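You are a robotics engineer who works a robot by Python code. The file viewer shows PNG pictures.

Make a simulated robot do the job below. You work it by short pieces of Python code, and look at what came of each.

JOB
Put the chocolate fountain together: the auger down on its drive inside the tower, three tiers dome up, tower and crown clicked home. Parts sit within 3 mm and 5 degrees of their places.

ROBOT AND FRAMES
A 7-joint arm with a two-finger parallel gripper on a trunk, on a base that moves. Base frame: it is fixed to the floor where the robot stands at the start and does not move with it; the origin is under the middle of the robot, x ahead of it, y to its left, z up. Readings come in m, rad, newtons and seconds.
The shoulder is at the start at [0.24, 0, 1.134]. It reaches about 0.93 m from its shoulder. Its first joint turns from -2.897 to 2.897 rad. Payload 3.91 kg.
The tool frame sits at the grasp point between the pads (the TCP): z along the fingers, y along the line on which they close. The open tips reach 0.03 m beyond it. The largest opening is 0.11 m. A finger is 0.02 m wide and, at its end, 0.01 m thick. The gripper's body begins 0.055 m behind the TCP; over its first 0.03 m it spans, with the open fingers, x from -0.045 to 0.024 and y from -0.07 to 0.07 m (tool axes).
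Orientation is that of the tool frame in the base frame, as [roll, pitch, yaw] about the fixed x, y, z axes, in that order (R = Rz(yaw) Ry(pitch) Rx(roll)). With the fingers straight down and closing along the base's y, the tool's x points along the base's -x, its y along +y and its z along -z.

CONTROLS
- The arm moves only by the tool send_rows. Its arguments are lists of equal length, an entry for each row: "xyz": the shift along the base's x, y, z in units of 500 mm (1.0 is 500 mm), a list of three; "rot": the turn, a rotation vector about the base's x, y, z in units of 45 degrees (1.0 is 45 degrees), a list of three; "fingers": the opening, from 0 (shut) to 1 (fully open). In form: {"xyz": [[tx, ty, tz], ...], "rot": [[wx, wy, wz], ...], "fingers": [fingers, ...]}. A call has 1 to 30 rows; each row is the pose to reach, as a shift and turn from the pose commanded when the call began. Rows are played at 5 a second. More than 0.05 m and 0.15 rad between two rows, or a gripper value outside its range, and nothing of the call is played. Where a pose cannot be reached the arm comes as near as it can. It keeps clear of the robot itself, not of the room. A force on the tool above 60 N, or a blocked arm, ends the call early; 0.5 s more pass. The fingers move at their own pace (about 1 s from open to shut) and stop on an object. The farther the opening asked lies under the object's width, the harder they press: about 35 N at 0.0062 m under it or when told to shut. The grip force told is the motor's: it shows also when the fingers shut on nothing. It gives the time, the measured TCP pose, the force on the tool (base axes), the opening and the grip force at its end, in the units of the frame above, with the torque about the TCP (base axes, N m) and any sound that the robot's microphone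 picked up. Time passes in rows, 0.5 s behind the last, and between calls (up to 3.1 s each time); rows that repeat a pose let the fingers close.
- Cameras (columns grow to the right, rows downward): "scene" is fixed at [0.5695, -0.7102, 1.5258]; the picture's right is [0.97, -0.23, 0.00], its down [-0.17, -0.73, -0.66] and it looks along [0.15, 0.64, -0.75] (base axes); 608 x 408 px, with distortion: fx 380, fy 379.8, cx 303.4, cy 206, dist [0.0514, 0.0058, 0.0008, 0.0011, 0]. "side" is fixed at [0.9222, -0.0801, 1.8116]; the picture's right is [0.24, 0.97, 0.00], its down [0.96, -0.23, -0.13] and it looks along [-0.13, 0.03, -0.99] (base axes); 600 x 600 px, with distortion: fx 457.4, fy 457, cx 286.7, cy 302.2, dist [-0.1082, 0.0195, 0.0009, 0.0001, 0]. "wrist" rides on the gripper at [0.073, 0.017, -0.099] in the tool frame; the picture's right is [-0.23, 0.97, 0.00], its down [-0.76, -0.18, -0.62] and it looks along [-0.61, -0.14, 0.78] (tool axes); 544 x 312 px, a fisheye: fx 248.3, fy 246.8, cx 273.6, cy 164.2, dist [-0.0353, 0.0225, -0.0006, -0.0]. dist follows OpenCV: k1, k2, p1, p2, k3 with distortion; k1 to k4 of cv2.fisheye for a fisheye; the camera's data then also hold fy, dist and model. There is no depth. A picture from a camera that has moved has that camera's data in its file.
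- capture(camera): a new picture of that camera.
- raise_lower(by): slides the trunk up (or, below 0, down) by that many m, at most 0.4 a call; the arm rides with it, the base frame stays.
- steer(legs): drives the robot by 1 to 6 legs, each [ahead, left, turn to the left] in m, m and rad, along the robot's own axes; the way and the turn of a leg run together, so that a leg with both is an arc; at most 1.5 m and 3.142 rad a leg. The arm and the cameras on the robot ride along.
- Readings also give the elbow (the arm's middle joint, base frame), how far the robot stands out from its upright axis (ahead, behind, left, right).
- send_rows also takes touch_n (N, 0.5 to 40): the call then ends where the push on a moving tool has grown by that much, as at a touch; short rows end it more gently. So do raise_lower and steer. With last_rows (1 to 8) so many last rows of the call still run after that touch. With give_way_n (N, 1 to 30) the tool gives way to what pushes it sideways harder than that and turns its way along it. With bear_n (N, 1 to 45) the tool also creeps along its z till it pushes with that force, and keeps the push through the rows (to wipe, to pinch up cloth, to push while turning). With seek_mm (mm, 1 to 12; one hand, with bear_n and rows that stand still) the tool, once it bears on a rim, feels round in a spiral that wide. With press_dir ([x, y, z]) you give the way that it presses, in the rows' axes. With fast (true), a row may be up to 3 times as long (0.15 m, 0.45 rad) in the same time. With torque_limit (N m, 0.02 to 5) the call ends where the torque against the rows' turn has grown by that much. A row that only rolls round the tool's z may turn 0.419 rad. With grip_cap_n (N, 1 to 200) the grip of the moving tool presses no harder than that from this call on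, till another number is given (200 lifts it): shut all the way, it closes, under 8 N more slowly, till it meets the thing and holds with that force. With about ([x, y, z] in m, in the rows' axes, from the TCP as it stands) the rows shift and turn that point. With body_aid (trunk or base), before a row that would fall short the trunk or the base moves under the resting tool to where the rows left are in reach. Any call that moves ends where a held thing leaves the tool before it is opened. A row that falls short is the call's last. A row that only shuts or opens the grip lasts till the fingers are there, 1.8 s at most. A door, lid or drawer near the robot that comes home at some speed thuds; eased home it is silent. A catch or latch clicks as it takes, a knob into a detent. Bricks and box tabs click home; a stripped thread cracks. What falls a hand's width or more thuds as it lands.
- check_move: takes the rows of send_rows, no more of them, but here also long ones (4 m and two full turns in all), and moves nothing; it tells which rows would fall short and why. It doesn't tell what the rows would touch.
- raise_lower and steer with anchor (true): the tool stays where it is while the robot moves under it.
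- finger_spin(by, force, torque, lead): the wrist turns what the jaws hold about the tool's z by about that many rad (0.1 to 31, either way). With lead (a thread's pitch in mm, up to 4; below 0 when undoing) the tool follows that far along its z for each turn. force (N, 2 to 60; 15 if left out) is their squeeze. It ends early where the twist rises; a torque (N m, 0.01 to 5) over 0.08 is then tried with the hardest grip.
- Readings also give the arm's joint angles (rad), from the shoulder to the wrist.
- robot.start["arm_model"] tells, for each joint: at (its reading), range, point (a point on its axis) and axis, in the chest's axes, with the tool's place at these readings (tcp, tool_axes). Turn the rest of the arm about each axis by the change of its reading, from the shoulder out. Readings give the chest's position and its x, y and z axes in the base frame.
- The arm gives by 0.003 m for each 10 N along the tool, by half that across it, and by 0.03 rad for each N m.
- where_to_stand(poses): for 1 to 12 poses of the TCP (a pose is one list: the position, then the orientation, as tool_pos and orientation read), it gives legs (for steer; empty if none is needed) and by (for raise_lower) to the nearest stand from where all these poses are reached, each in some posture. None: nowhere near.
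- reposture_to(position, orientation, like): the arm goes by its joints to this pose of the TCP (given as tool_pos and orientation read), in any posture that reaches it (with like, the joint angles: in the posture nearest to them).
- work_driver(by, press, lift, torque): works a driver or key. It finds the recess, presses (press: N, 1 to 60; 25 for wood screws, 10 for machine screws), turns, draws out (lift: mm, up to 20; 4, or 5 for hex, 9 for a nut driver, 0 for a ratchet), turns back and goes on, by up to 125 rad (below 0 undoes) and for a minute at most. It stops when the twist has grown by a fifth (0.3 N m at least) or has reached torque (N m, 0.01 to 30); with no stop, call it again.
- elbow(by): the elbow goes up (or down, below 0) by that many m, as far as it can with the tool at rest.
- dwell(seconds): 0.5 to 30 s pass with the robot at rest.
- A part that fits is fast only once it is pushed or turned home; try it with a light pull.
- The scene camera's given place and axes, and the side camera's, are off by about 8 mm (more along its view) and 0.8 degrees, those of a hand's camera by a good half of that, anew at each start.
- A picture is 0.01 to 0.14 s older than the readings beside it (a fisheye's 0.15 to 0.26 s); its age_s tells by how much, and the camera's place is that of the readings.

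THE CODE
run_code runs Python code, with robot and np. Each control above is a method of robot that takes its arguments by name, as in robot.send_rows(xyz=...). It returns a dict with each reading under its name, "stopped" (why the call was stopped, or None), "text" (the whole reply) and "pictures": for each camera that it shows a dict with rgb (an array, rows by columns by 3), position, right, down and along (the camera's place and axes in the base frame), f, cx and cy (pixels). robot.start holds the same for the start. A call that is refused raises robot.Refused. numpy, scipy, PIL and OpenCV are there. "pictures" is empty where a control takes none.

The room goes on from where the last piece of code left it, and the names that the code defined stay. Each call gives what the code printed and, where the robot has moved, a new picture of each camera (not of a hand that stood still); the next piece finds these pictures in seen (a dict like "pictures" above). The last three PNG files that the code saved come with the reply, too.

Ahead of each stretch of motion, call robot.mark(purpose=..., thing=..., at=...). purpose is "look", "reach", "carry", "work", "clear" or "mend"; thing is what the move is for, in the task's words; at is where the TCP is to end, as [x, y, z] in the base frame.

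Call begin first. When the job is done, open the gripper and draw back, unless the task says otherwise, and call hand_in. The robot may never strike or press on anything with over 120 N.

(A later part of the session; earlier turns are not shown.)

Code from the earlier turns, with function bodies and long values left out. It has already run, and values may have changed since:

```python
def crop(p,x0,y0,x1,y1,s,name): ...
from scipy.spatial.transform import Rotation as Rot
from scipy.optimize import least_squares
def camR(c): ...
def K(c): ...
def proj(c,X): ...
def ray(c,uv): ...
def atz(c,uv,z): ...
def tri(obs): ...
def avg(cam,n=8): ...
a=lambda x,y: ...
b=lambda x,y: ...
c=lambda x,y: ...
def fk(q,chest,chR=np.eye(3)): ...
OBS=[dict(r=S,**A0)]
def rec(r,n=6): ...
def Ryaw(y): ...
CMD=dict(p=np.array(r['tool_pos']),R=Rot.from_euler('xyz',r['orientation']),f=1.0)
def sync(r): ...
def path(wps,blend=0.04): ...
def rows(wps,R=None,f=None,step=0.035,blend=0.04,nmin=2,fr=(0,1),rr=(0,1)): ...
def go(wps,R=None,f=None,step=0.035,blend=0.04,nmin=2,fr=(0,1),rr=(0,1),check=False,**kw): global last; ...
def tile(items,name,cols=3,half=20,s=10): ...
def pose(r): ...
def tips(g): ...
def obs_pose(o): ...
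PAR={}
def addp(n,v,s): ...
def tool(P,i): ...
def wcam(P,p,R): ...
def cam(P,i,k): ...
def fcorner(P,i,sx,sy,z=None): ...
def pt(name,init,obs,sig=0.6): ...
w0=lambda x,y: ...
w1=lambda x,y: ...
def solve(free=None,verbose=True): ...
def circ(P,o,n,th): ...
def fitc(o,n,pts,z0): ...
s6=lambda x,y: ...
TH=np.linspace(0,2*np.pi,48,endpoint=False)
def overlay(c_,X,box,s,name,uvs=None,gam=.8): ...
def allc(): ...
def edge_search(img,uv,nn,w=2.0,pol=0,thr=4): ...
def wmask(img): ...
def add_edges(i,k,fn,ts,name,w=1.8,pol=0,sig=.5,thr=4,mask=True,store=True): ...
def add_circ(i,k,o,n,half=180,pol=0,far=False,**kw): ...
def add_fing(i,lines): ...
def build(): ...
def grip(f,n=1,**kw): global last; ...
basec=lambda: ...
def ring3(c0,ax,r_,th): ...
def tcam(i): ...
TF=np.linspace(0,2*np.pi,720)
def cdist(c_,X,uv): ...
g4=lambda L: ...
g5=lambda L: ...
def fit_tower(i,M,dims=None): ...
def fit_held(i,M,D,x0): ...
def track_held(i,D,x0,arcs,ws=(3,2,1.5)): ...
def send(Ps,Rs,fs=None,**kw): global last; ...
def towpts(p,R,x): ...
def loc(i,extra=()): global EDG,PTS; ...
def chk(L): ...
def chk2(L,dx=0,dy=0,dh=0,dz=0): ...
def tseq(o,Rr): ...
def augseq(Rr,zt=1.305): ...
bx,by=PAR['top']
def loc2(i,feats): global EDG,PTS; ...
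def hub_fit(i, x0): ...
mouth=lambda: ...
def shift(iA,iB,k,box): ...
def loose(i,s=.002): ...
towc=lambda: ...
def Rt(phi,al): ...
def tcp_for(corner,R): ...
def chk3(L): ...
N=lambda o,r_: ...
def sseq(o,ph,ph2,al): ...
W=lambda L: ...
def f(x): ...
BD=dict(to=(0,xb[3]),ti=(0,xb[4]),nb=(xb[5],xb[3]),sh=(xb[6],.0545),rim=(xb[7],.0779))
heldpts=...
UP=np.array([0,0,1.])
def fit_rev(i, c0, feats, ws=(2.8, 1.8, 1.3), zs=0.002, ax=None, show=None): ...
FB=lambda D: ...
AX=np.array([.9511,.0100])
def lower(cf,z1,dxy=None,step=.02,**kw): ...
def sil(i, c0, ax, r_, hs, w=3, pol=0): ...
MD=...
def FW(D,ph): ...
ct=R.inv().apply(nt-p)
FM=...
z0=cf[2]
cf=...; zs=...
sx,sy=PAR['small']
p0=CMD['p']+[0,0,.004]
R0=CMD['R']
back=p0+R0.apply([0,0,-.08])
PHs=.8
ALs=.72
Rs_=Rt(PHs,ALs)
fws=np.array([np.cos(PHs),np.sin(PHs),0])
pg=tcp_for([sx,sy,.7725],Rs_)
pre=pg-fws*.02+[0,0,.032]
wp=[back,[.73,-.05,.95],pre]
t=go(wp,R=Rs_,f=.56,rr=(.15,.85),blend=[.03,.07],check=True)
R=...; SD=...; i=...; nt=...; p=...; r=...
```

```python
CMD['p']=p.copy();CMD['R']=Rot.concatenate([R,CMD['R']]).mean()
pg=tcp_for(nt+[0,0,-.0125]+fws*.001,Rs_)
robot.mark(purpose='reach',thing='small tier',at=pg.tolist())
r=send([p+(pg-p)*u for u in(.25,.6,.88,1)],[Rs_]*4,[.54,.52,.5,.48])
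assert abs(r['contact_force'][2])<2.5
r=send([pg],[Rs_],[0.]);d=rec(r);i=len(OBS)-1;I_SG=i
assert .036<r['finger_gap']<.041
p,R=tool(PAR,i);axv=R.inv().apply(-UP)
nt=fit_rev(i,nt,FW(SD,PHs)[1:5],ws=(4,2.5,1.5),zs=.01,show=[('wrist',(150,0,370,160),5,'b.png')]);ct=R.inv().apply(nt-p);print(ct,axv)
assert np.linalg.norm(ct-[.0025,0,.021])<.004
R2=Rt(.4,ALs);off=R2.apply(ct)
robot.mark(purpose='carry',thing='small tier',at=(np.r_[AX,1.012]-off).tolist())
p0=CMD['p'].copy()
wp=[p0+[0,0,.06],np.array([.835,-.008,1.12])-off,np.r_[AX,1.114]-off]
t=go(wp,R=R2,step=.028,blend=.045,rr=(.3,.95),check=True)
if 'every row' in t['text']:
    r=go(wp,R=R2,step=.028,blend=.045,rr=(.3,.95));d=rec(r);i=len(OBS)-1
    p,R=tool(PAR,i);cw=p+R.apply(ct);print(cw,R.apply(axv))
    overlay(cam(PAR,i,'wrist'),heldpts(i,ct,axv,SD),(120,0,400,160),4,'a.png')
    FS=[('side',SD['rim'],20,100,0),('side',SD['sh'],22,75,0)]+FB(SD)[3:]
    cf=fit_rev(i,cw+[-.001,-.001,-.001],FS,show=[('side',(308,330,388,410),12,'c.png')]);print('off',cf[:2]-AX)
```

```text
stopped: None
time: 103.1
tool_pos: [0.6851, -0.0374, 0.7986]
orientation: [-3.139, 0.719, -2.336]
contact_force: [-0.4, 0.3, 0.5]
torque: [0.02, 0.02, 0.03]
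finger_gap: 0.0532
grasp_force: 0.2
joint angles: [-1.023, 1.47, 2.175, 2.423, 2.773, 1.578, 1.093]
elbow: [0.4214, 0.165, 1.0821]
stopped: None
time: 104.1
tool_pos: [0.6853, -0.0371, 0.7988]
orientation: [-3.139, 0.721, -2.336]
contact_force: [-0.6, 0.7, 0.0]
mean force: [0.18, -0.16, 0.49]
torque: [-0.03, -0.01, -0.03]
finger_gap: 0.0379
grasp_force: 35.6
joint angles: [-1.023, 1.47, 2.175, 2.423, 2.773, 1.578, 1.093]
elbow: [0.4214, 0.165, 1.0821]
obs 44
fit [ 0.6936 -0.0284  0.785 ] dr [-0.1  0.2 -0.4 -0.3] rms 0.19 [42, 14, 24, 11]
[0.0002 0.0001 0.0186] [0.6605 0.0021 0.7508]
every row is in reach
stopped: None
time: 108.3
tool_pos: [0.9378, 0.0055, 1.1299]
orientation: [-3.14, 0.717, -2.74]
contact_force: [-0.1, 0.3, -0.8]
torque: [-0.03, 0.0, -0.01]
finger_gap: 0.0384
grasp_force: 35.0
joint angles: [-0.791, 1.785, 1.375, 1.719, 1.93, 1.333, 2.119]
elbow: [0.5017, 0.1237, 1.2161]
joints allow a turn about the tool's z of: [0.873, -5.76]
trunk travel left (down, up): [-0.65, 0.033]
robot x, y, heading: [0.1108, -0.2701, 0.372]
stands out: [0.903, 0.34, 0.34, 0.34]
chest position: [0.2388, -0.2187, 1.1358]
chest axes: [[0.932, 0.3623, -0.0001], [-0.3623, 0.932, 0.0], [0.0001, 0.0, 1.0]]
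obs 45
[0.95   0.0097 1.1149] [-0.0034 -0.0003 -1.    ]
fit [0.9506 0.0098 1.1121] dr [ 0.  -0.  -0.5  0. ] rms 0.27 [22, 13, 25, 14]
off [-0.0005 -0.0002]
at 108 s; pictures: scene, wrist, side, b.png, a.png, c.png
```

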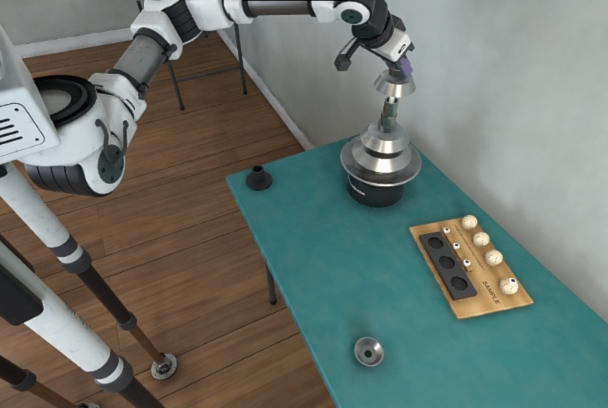

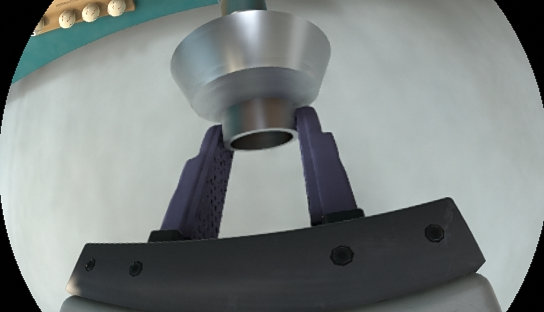

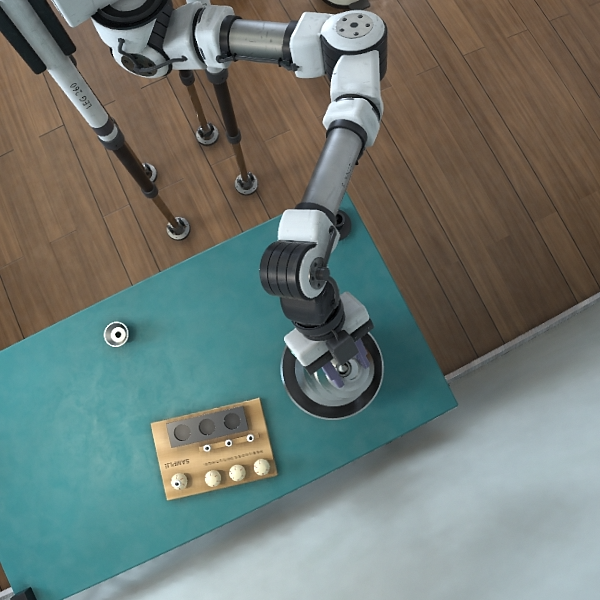

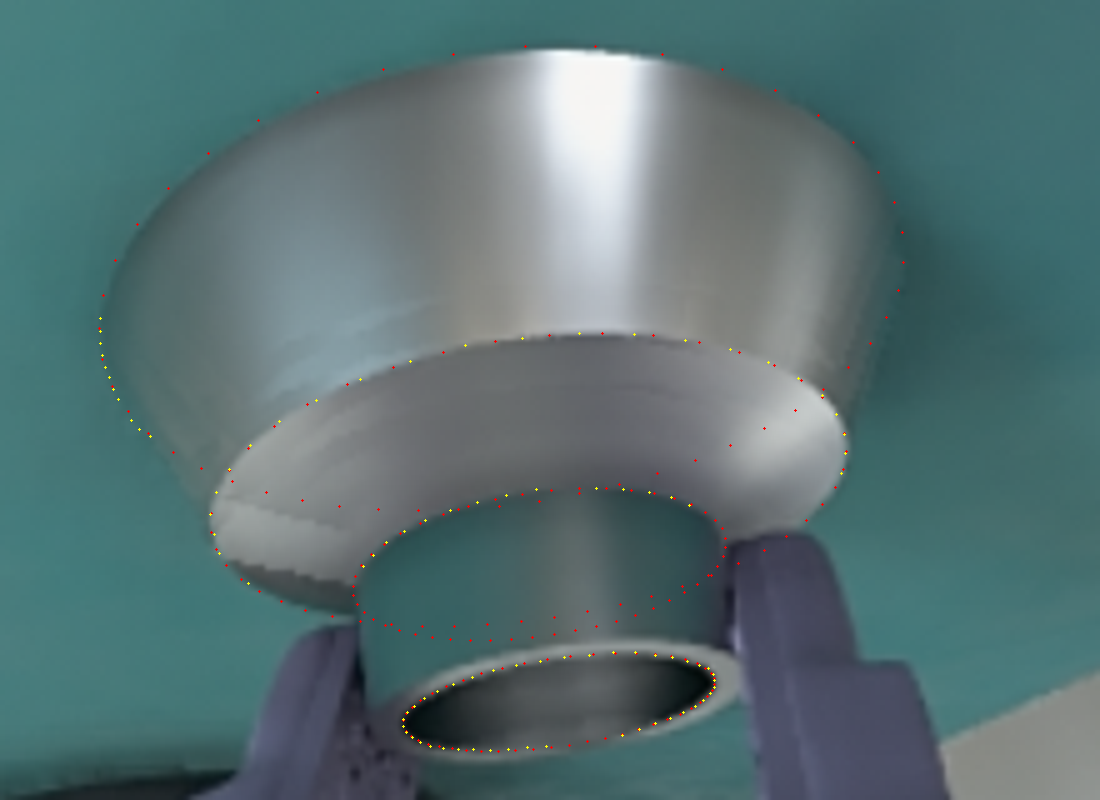

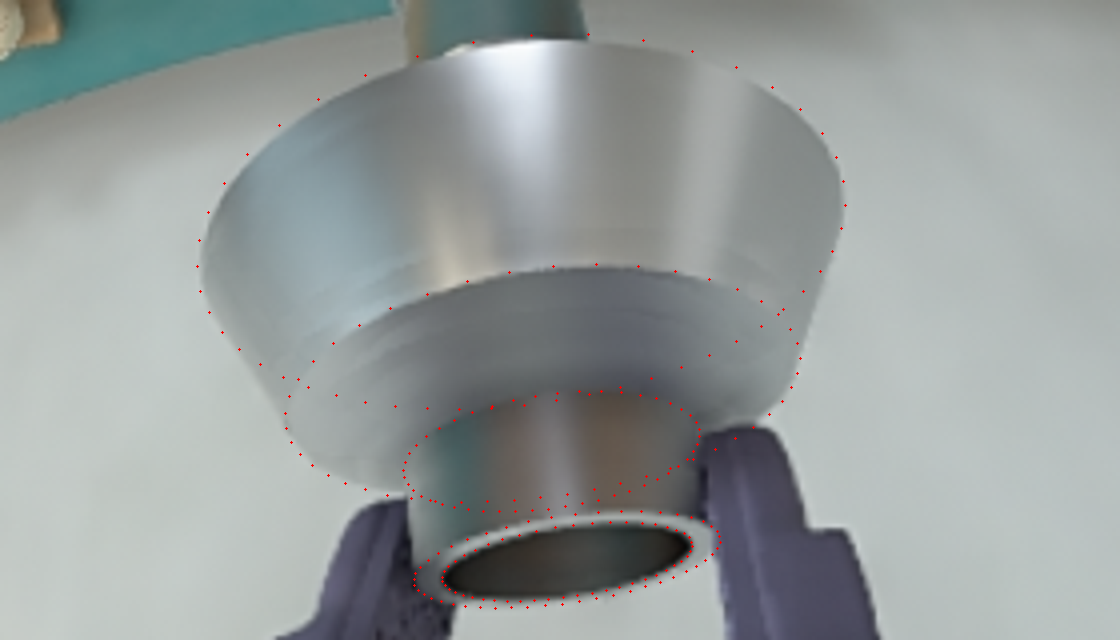

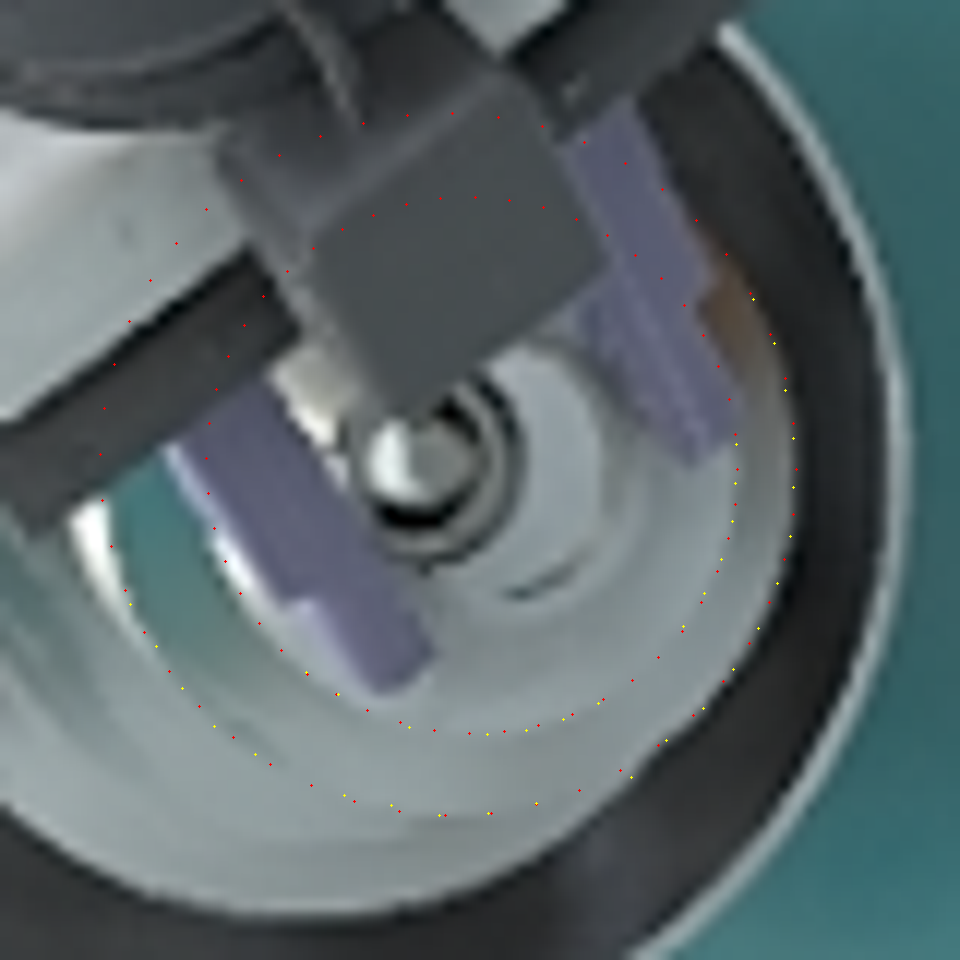

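```python
print('tower vs 27',shift(27,44,'scene',(380,92,402,118)),shift(27,44,'side',(333,359,352,378)),'27 vs 12',shift(12,27,'scene',(380,104,402,124)))
print('mid',fit_rev(44,np.r_[AX,.966],[('side',MD['rim'],0,180,0),('side',MD['sh'],0,180,0)]+FB(MD)[3:]))
r=lower(cf,1.053,dxy=[0.0002,0],step=.016);d=rec(r);i=len(OBS)-1
p,R=tool(PAR,i);cw=p+R.apply(ct);print(cw)
cf=fit_rev(i,np.r_[AX,cw[2]-.002],FS,show=[('side',(303,328,383,408),12,'c.png'),('scene',(362,70,422,125),14,'b.png')]);print('off',cf[:2]-AX)
```

```text
tower vs 27 (0.998, array([-0.03,  0.02])) (0.965, array([-0.04,  0.01])) 27 vs 12 (0.996, array([-0.02,  0.05]))
fit [0.9509 0.0096 0.966 ] dr [ 0.1 -0.1  0.  -0.4] rms 0.16 [38, 44, 23, 15]
mid [0.9509 0.0096 0.966 ]
stopped: None
time: 109.7
tool_pos: [0.939, 0.0037, 1.0696]
orientation: [-3.139, 0.717, -2.74]
contact_force: [0.2, 1.0, -0.4]
torque: [-0.01, 0.0, 0.0]
finger_gap: 0.0384
grasp_force: 35.1
joint angles: [-0.803, 1.71, 1.454, 1.775, 2.032, 1.285, 2.058]
elbow: [0.5013, 0.13, 1.1899]
obs 46
[0.9497 0.0088 1.0552]
fit [0.9497 0.0088 1.0534] dr [ 0.4  0.3 -0.4 -0.2] rms 0.23 [18, 17, 21, 15]
off [-0.0014 -0.0012]
at 110 s; pictures: scene, wrist, side, c.png, b.png
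```

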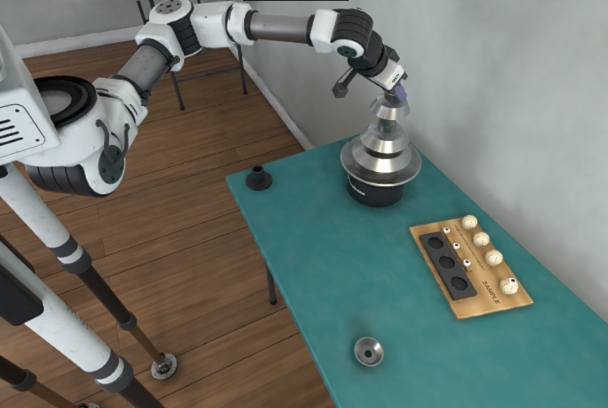

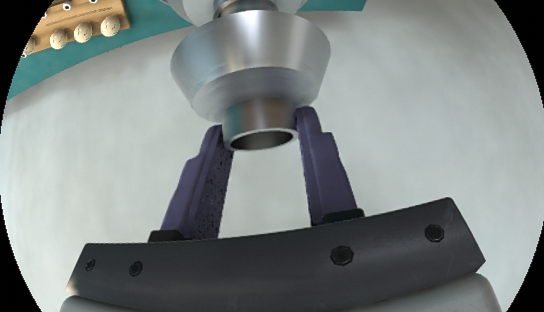

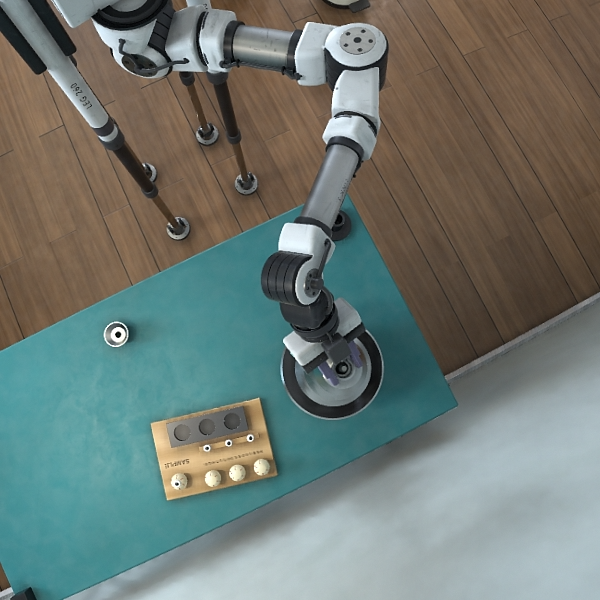

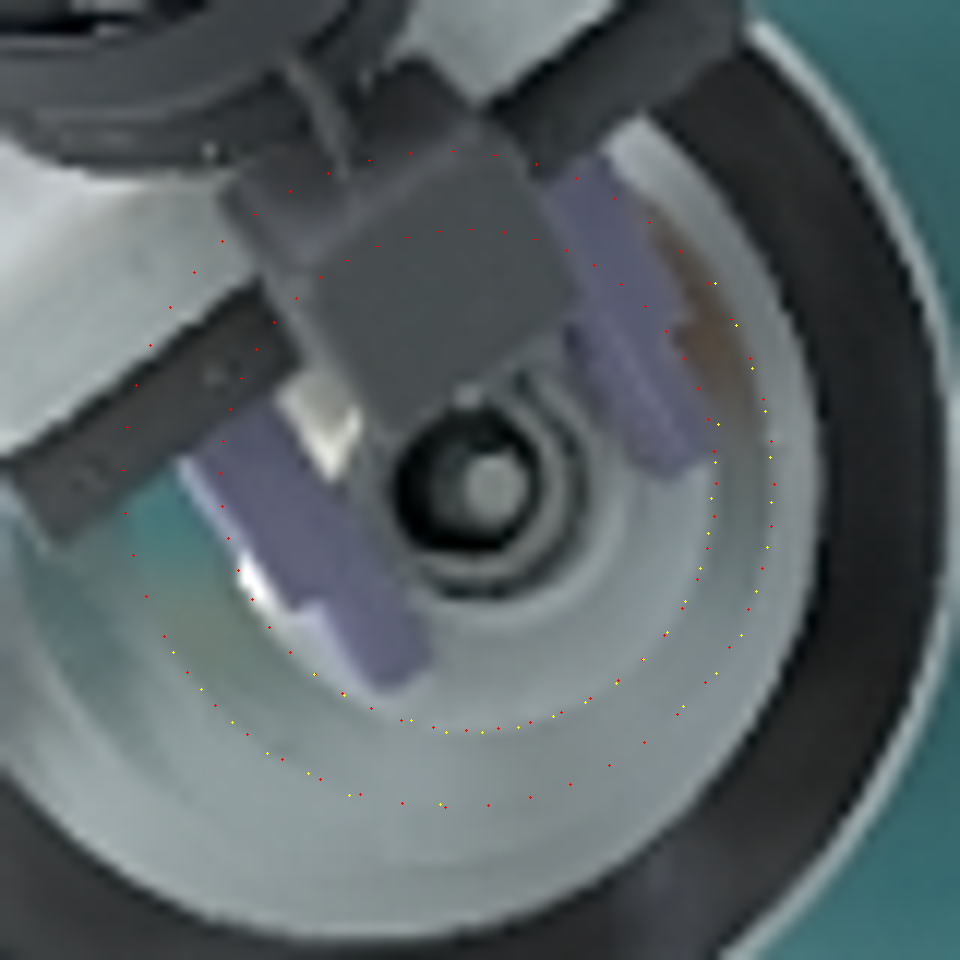

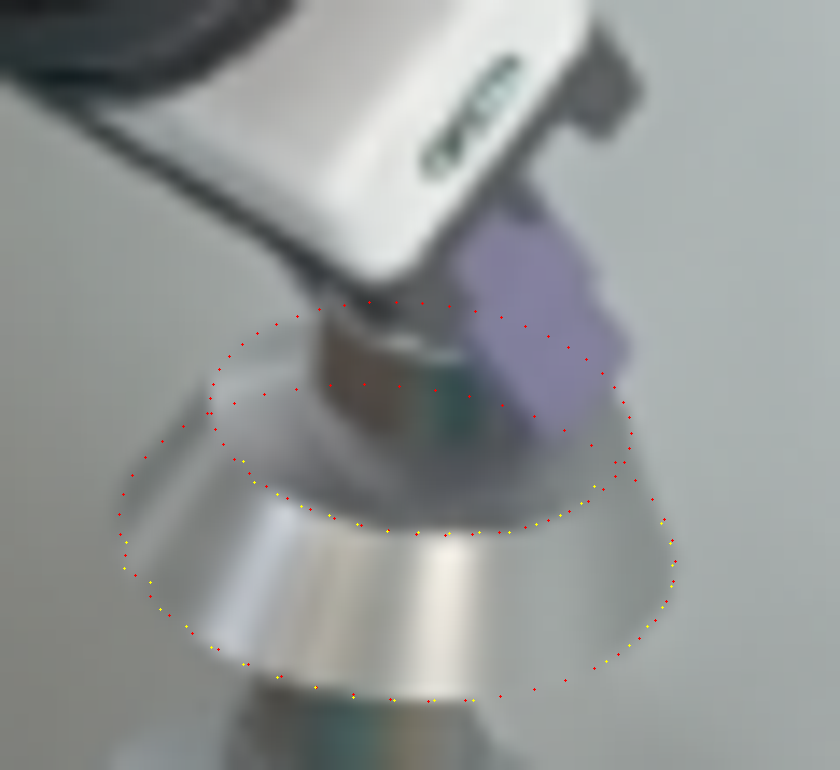

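```python
AX=np.array([.951,.0098])
r=send([CMD['p']+[.001,.0007,-.0015]]*3,[CMD['R']]*3);d=rec(r);i=len(OBS)-1
print('hand shift side',shift(46,i,'side',(318,345,365,390)))
cf=fit_rev(i,np.r_[AX,cf[2]-.0015],FS);print('off',cf[:2]-AX)
```

```text
stopped: None
time: 110.4
tool_pos: [0.9402, 0.006, 1.0669]
orientation: [-3.14, 0.717, -2.74]
contact_force: [-0.3, 0.5, -0.7]
mean force: [0.08, -0.32, -0.37]
torque: [0.04, 0.03, 0.01]
finger_gap: 0.0384
grasp_force: 34.9
joint angles: [-0.801, 1.707, 1.459, 1.772, 2.035, 1.281, 2.059]
elbow: [0.5033, 0.1325, 1.1886]
obs 47
hand shift side (0.961, array([0.45, 0.49]))
fit [0.9513 0.0097 1.0511] dr [ 0.2  0.3 -0.5 -0.1] rms 0.27 [18, 17, 21, 14]
off [ 0.0003 -0.0001]
at 110 s; pictures: scene, wrist, side
```

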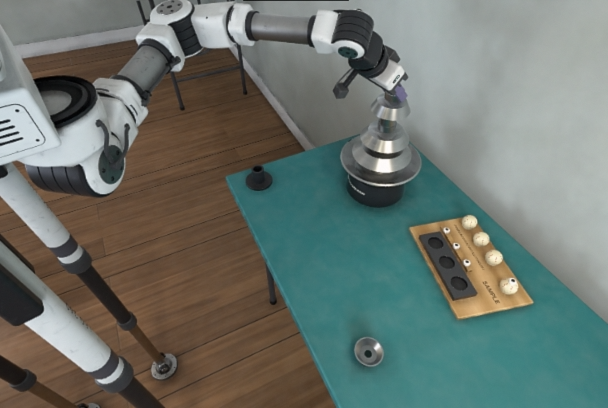

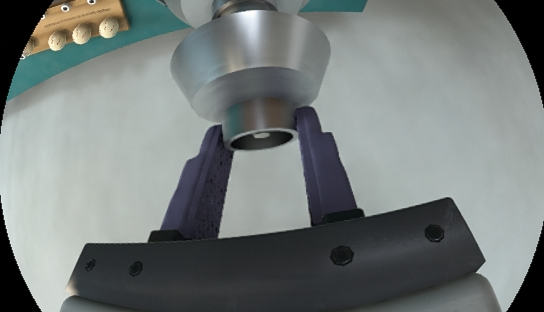

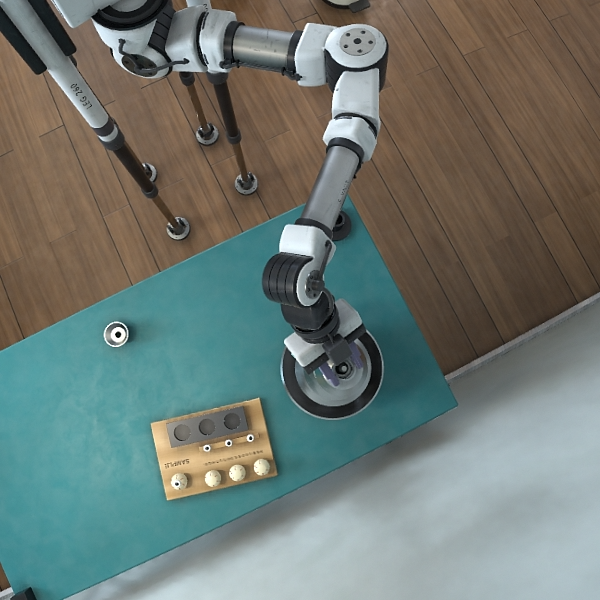

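```python
p0=CMD['p'].copy();z0=cf[2]
zs=(-.002,-.004,-.006,-.008,-.008,-.008)
r=send([p0+[0,0,z] for z in zs],[CMD['R']]*len(zs));d=rec(r);i=len(OBS)-1
cf=fit_rev(i,np.r_[AX,z0-.007],FS);print('off',cf[:2]-AX)
if r['mean force'][2]<1:
    p0=CMD['p'].copy();D=1.0125-(z0-.008)
    zs=list(np.linspace(0,D+.004,6)[1:])+[D+.0015,D-.0005,D-.0025,D-.0025,D-.0025]
    r=send([p0+[0,0,z] for z in zs],[CMD['R']]*len(zs));d=rec(r);i=len(OBS)-1
    p,R=tool(PAR,i);cw=p+R.apply(ct);print(cw)
    cf=fit_rev(i,np.r_[AX,cw[2]-.002],FS);print('off',cf[:2]-AX)
print('tier in hand',shift(46,i,'wrist',(180,30,330,110)))
overlay(cam(PAR,i,'wrist'),heldpts(i,ct,axv,SD),(160,0,350,220),5,'a.png')
```

```text
stopped: None
time: 111.7
tool_pos: [0.9401, 0.0059, 1.0595]
orientation: [-3.14, 0.717, -2.74]
contact_force: [0.4, 0.8, -0.6]
mean force: [-0.13, -0.03, -0.35]
torque: [-0.02, 0.03, -0.02]
finger_gap: 0.0384
grasp_force: 34.7
joint angles: [-0.803, 1.698, 1.471, 1.777, 2.047, 1.272, 2.053]
elbow: [0.504, 0.1315, 1.183]
heard: pop
obs 48
fit [0.951  0.01   1.0435] dr [ 0.5  0.2 -0.1 -0.1] rms 0.26 [19, 16, 21, 14]
off [0.     0.0002]
stopped: None
time: 113.8
tool_pos: [0.9396, 0.0055, 1.0282]
orientation: [-3.138, 0.719, -2.74]
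contact_force: [-0.3, 1.4, 1.7]
mean force: [-0.18, 0.82, 1.63]
torque: [0.01, -0.06, 0.04]
finger_gap: 0.0384
grasp_force: 34.4
joint angles: [-0.806, 1.662, 1.522, 1.792, 2.105, 1.239, 2.019]
elbow: [0.5036, 0.1322, 1.1708]
obs 49
[0.9504 0.0101 1.0137]
fit [0.9514 0.0099 1.0122] dr [ 0.   0.2 -0.3 -0.3] rms 0.21 [18, 16, 23, 16]
off [0.0004 0.0001]
tier in hand (0.984, array([0.2, 0.2]))
at 114 s; pictures: scene, wrist, side, a.png
```

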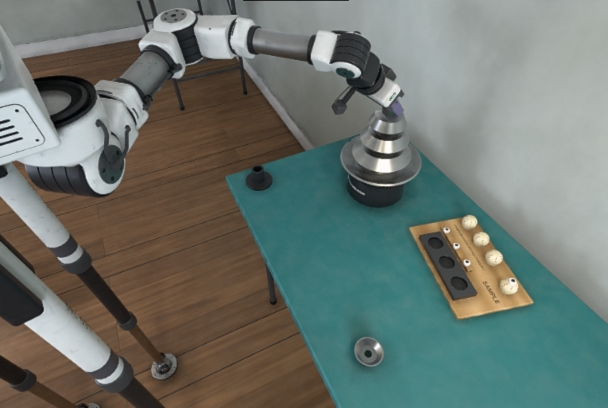

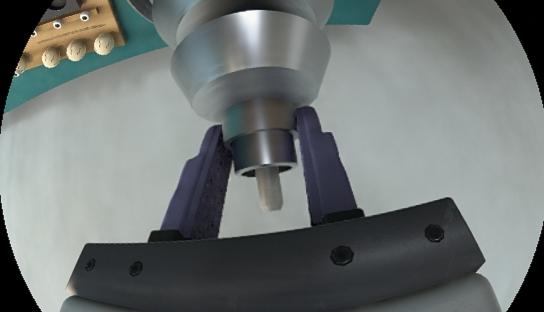

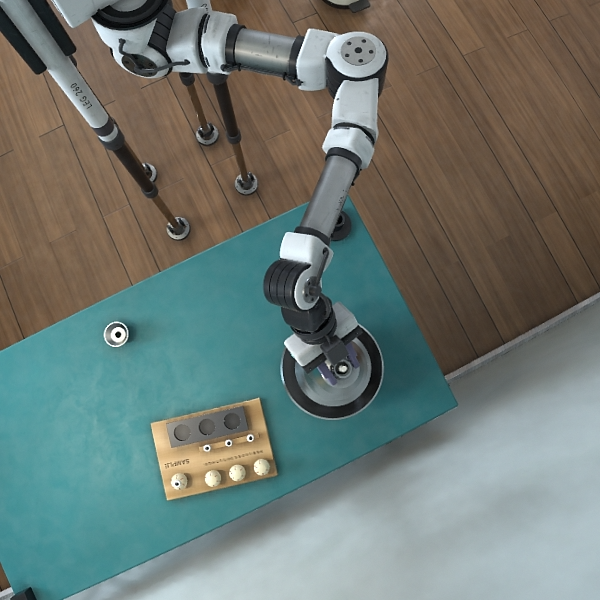

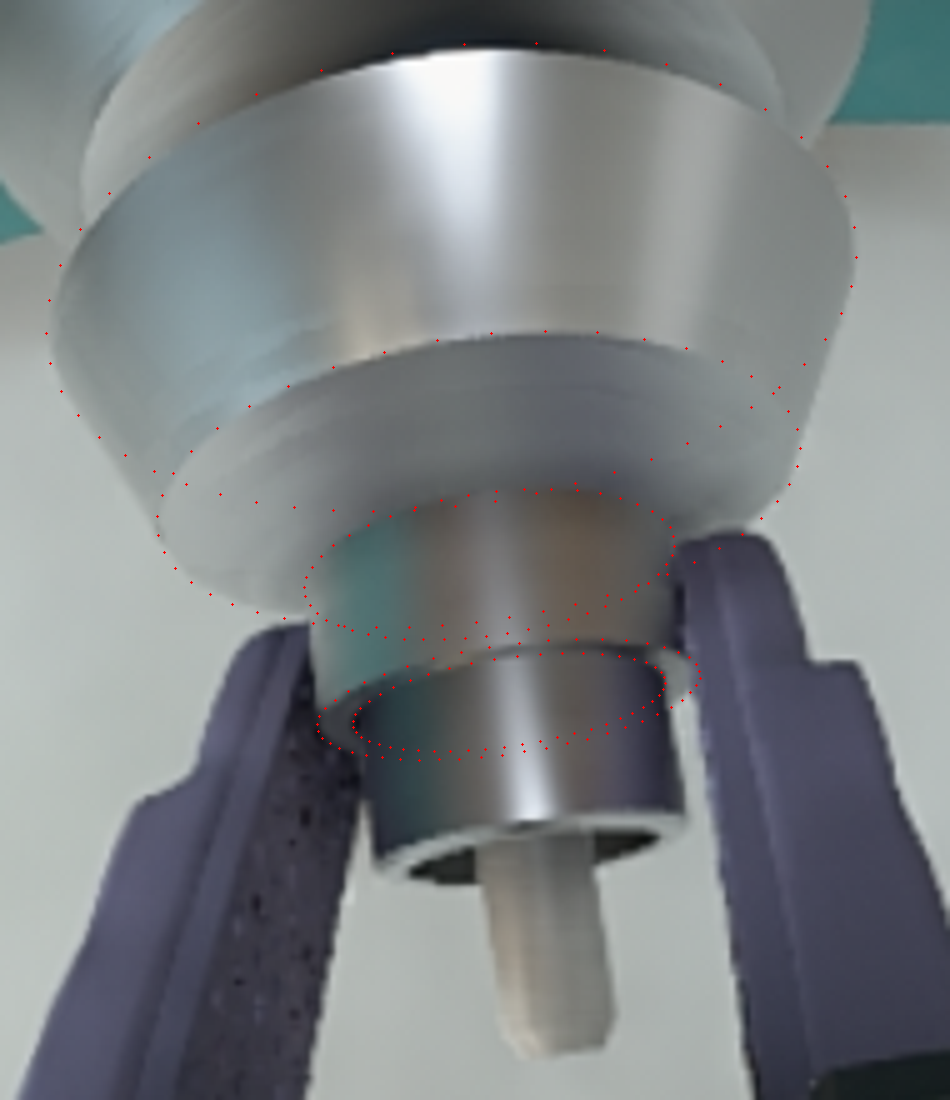

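```python
p0=CMD['p'].copy()
robot.mark(purpose='work',thing='tower',at=p0.tolist())
zs=(-.0015,-.003,-.003,-.003)
r=send([p0+[0,0,z] for z in zs],[CMD['R']]*len(zs));d=rec(r);i=len(OBS)-1
cf=fit_rev(i,np.r_[AX,1.012],FS);print('off',cf[:2]-AX)
# crown shape from the side-on hand picture 26
cx_,cy_=PAR['crown'];c26=cam(PAR,26,'wrist');G=lambda L:[(x/12-.5,60+y/12-.5) for x,y in L]
Mc=dict(rim=G([(772,735),(600,640),(400,622),(200,645),(50,690),(100,875),(320,902),(560,868),(720,797)]),wa=G([(400,461),(560,480),(640,530),(250,480),(130,525)]),ft=G([(380,222),(540,250),(655,310),(220,243)]))
def f(x):
    D=dict(rim=(0,.0294),wa=(x[3],x[4]),ft=(x[5],x[4]))
    return np.concatenate([cdist(c26,ring3(x[:3]-UP*D[n][0],UP,D[n][1],TF),Mc[n]) for n in Mc])
x0=np.array([cx_,cy_,.766,.011,.02,.028]);s=least_squares(f,x0,x_scale=1e-3,bounds=(x0-.01,x0+.01));print(s.x,s.fun.std())
R0=CMD['R'];back=p0+R0.apply([0,0,-.08])
for al,ph in((0,.3),(.72,.0),(.72,.4),(.82,.2)):
    R_=Rt(ph,al);R2=Rt(.4,al)
    print(al,ph,chk3([(back,R0),([cx_,cy_,.9],R_),([cx_,cy_,.775],R_),([cx_,cy_,.86],R_),([.9,-.12,1.1],R2),([bx,by,1.1],R2),([bx,by,1.05],R2)]))
```

```text
stopped: None
time: 114.7
tool_pos: [0.9394, 0.0054, 1.0283]
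orientation: [-3.137, 0.724, -2.74]
contact_force: [2.0, 0.6, 9.4]
mean force: [1.29, 0.58, 9.28]
torque: [0.01, 0.01, 0.05]
finger_gap: 0.0384
grasp_force: 34.9
joint angles: [-0.806, 1.662, 1.524, 1.794, 2.11, 1.237, 2.018]
elbow: [0.5014, 0.1326, 1.1684]
heard: snap
obs 50
fit [0.9513 0.0099 1.0122] dr [ 0.1  0.1 -0.3 -0.4] rms 0.20 [18, 16, 23, 16]
off [0.0003 0.0001]
[ 0.7685 -0.4522  0.766   0.0129  0.0211  0.0284] 0.3007316582201511
0 0.3 every row is in reach
0.72 0.0 every row is in reach
0.72 0.4 every row is in reach
0.82 0.2 every row is in reach
at 115 s; pictures: scene, wrist, side
```

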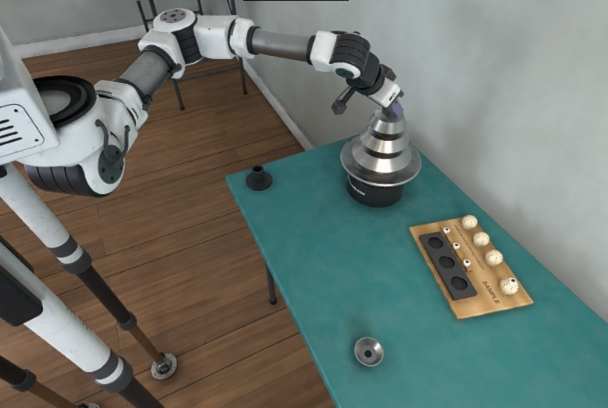

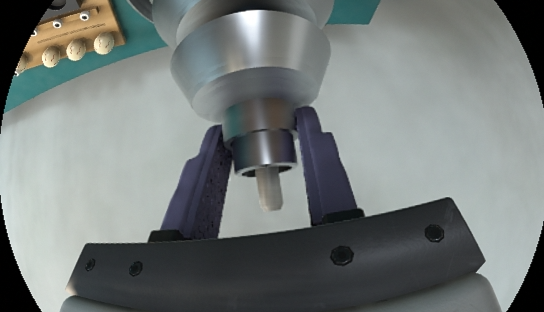

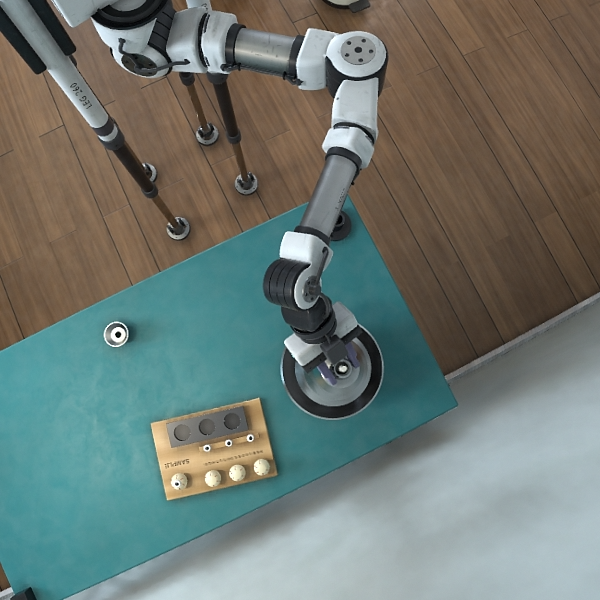

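```python
p0=CMD['p']+[0,0,.0035]
robot.mark(purpose='clear',thing='small tier',at=back.tolist())
r=send([p0,p0],[R0]*2,[.2,.55]);assert r['finger_gap']>.055
PHc=.2;ALc=.72;Rc=Rt(PHc,ALc);fwc=np.array([np.cos(PHc),np.sin(PHc),0])
pg=np.array([cx_,cy_,.765])-Rc.apply([0,0,.02]);pre=pg-fwc*.02+[0,0,.032]
robot.mark(purpose='reach',thing='crown',at=pg.tolist())
wp=[back,[pre[0],pre[1]+.04,.92],pre]
t=go(wp,R=Rc,f=.74,rr=(.15,.85),blend=[.03,.07],check=True)
if 'every row' in t['text']:
    r=go(wp,R=Rc,f=.74,rr=(.15,.85),blend=[.03,.07]);d=rec(r);i=len(OBS)-1
    CD=dict(rim=(0,.0294),fl=(.011,.018),ho=(.011,.0075),wa=(.0129,.0205),ft=(.028,.0205))
    p,R=tool(PAR,i);axv=R.inv().apply(-UP);ct=R.inv().apply(np.array([cx_,cy_,.7655])-p)
    overlay(cam(PAR,i,'wrist'),heldpts(i,ct,axv,CD),(200,20,330,140),9,'a.png')
    crop(OBS[i]['scene'],330,85,430,210,9,'b.png')
```

```text
stopped: None
time: 115.6
tool_pos: [0.9389, 0.0061, 1.0262]
orientation: [-3.137, 0.724, -2.74]
contact_force: [0.0, -0.1, -0.9]
torque: [0.01, 0.01, -0.03]
finger_gap: 0.06
grasp_force: 0.1
joint angles: [-0.808, 1.662, 1.524, 1.796, 2.11, 1.236, 2.016]
elbow: [0.5014, 0.1326, 1.1684]
every row is in reach
stopped: None
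time: 120.3
tool_pos: [0.7314, -0.4548, 0.8112]
orientation: [-3.141, 0.72, -2.941]
contact_force: [-0.2, -0.6, 0.2]
torque: [0.02, 0.0, 0.0]
finger_gap: 0.0811
grasp_force: 0.0
joint angles: [0.213, 1.51, 2.007, 2.047, 2.426, 1.648, 0.904]
elbow: [0.6926, -0.1572, 1.0995]
joints allow a turn about the tool's z of: [2.443, -4.363]
trunk travel left (down, up): [-0.65, 0.033]
robot x, y, heading: [0.1108, -0.2701, 0.372]
stands out: [0.651, 0.34, 0.34, 0.454]
chest position: [0.2392, -0.219, 1.1348]
chest axes: [[0.932, 0.3623, 0.0], [-0.3623, 0.932, 0.0], [0.0, 0.0, 1.0]]
obs 51
at 120 s; pictures: scene, wrist, side, a.png, b.png
```

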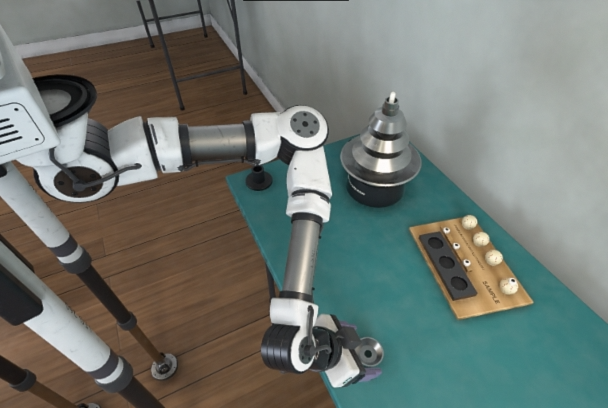

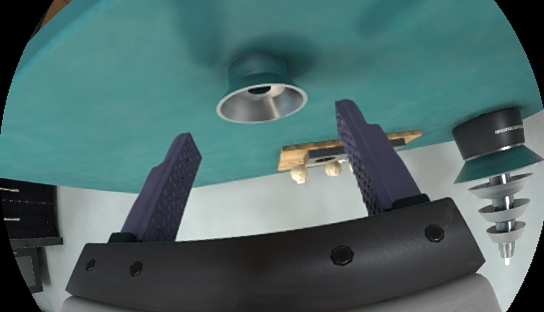

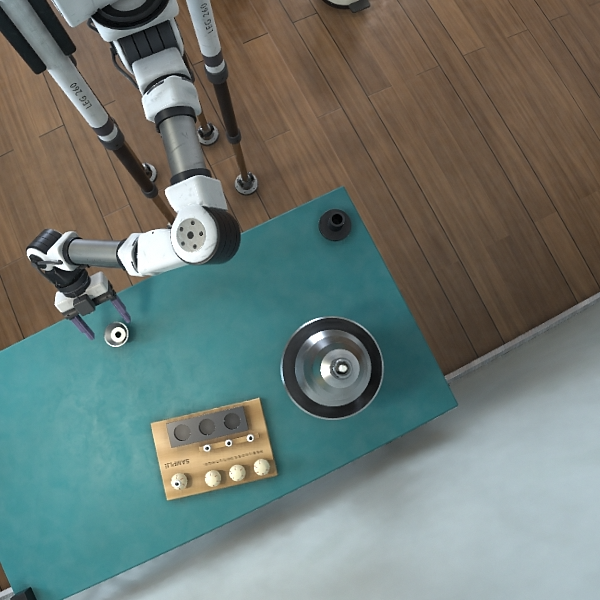

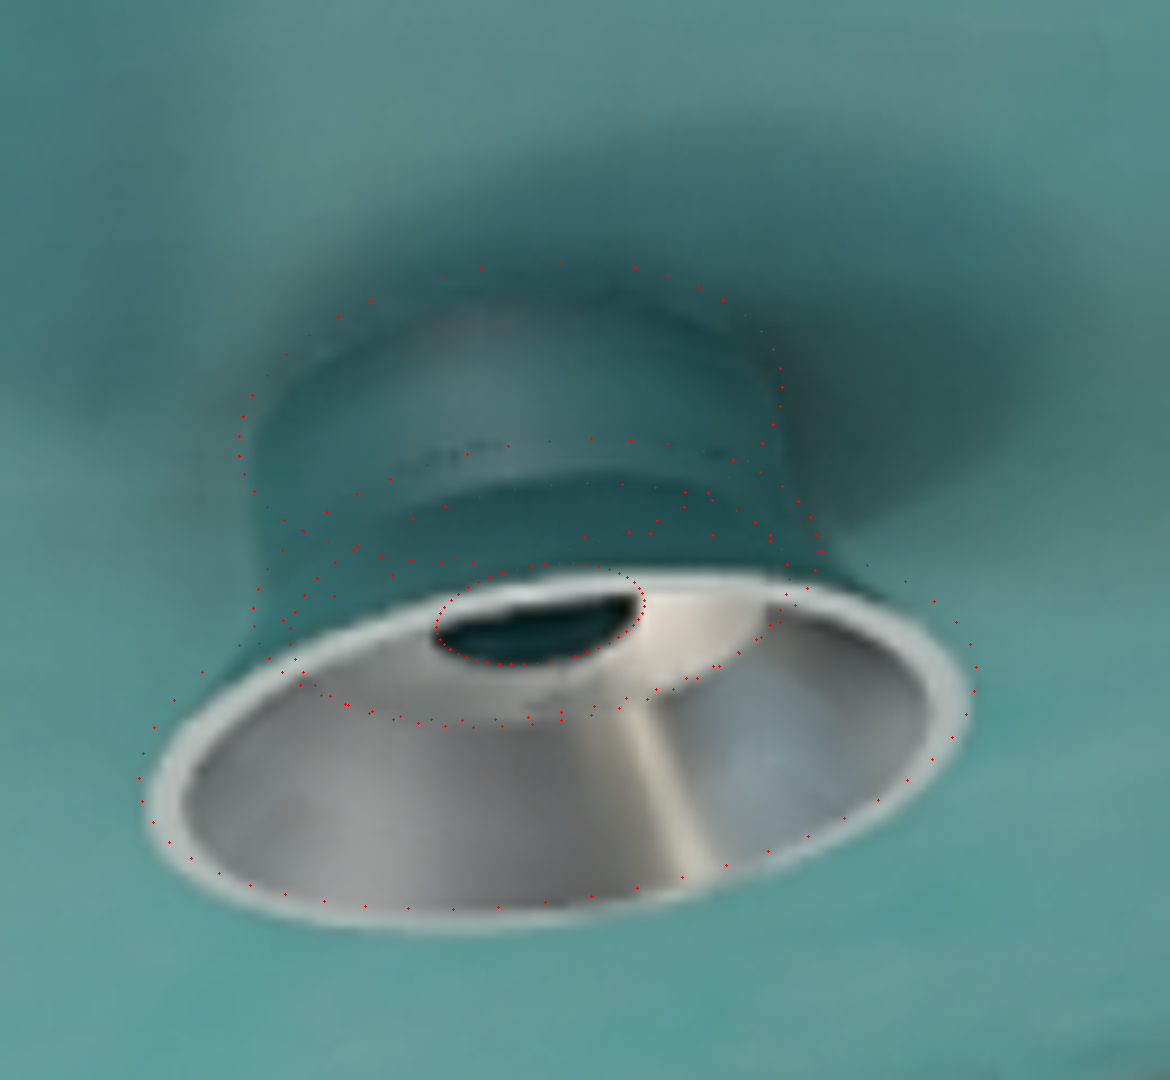

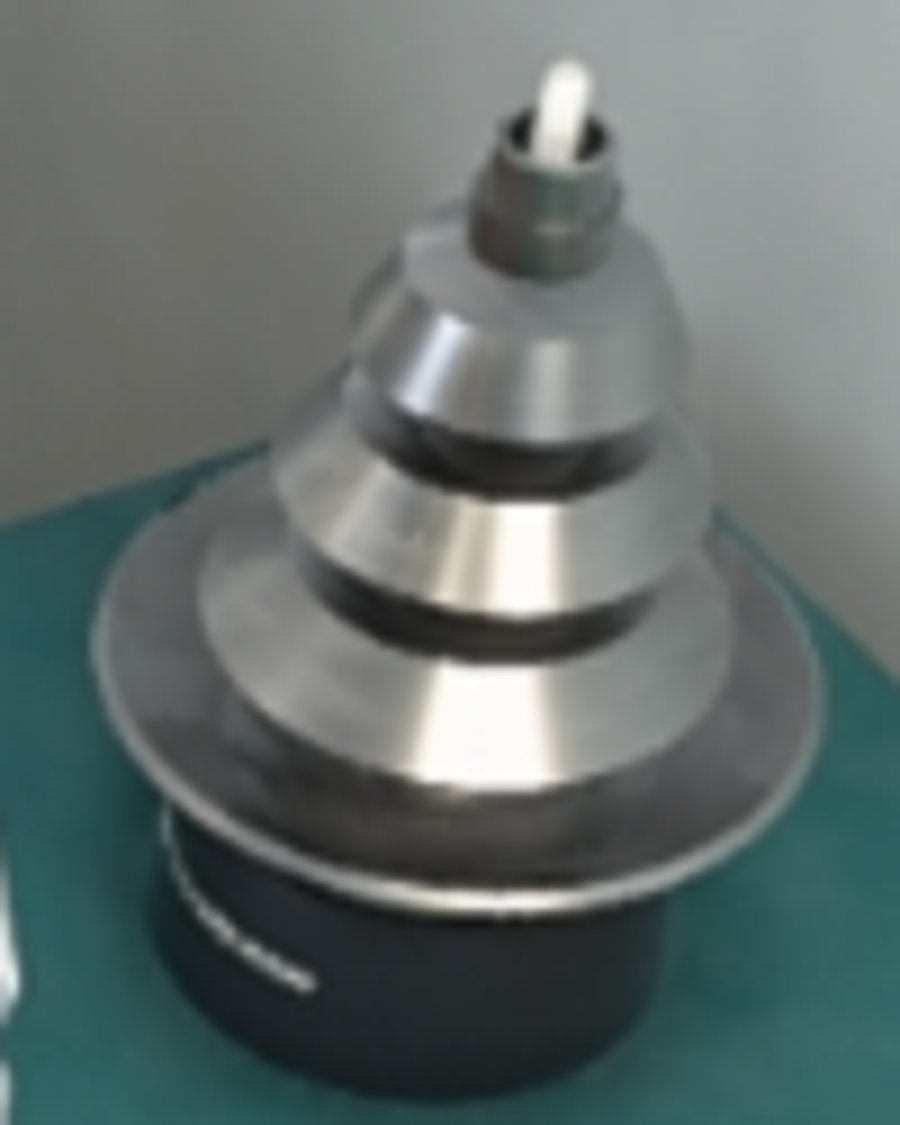

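```python
G=lambda L:[(200+x/9-.5,20+y/9-.5) for x,y in L];cw_=cam(PAR,51,'wrist')
Mc=dict(rim=G([(145,805),(220,690),(400,606),(650,567),(850,595),(972,705),(920,800),(200,885)]),
 ri=G([(182,803),(932,710),(650,592),(300,680),(450,918),(700,880),(850,622)]),fl=G([(304,682),(430,722),(620,706),(720,660),(766,608)]),ho=G([(431,640),(520,668),(600,645),(641,603)]),wa=G([(400,513),(500,480),(600,470),(700,485)]),ft=G([(252,440),(330,350),(530,296),(680,315),(778,400)]))
def DD(x): return dict(rim=(0,x[3]),ri=(x[4],x[5]),fl=(x[6],x[7]),ho=(x[6],x[8]),wa=(x[9],x[10]),ft=(x[11],x[10]))
def f(x):
    D=DD(x);return np.concatenate([cdist(cw_,ring3(x[:3]-UP*D[n][0],UP,D[n][1],TF),Mc[n])*(.5 if n=='ft' else 1) for n in Mc]+[(x[:3]-[cx_,cy_,.7655])/.0015*.4,[(x[3]-.0292)/.0003*.4]])
x0=np.array([cx_,cy_,.767,.029,-.001,.027,.012,.018,.0075,.012,.02,.028]);s=least_squares(f,x0,x_scale=1e-3,bounds=(x0-.008,x0+.008));print(s.x,s.fun.std())
CD=DD(s.x);nt=s.x[:3].copy()
overlay(cw_,np.vstack([ring3(nt-UP*h,UP,r_,TH) for h,r_ in CD.values()]),(200,20,330,140),8,'a.png')
for n,D,z in(('big',BD,.9162),('mid',MD,.966),('small',SD,1.0122)): print(n,fit_rev(51,np.r_[AX,z],[('side',D['rim'],-100,100 if n!='small' else 180,0),('scene',D['rim'],-110,80,0)]+([('side',D['sh'],0,180,0),('scene',D['sh'],-100,70,0)] if n=='small' else []),ws=(1.5,1.2)))
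crop(OBS[51]['wrist'],440,95,544,275,6,'b.png')
```

```text
[ 0.7647 -0.449   0.7672  0.0292 -0.      0.0263  0.0132  0.0178  0.0078
  0.0128  0.0201  0.0278] 0.2688455335374573
fit [0.9509 0.0097 0.9159] dr [ 0.1 -0.1] rms 0.14 [25, 20]
big [0.9509 0.0097 0.9159]
fit [0.9508 0.0096 0.9659] dr [-0.  -0.1] rms 0.18 [20, 20]
mid [0.9508 0.0096 0.9659]
fit [0.9515 0.0099 1.0122] dr [-0.1 -0.  -0.1 -0. ] rms 0.17 [35, 18, 45, 13]
small [0.9515 0.0099 1.0122]
at 120 s; pictures: a.png, b.png
```

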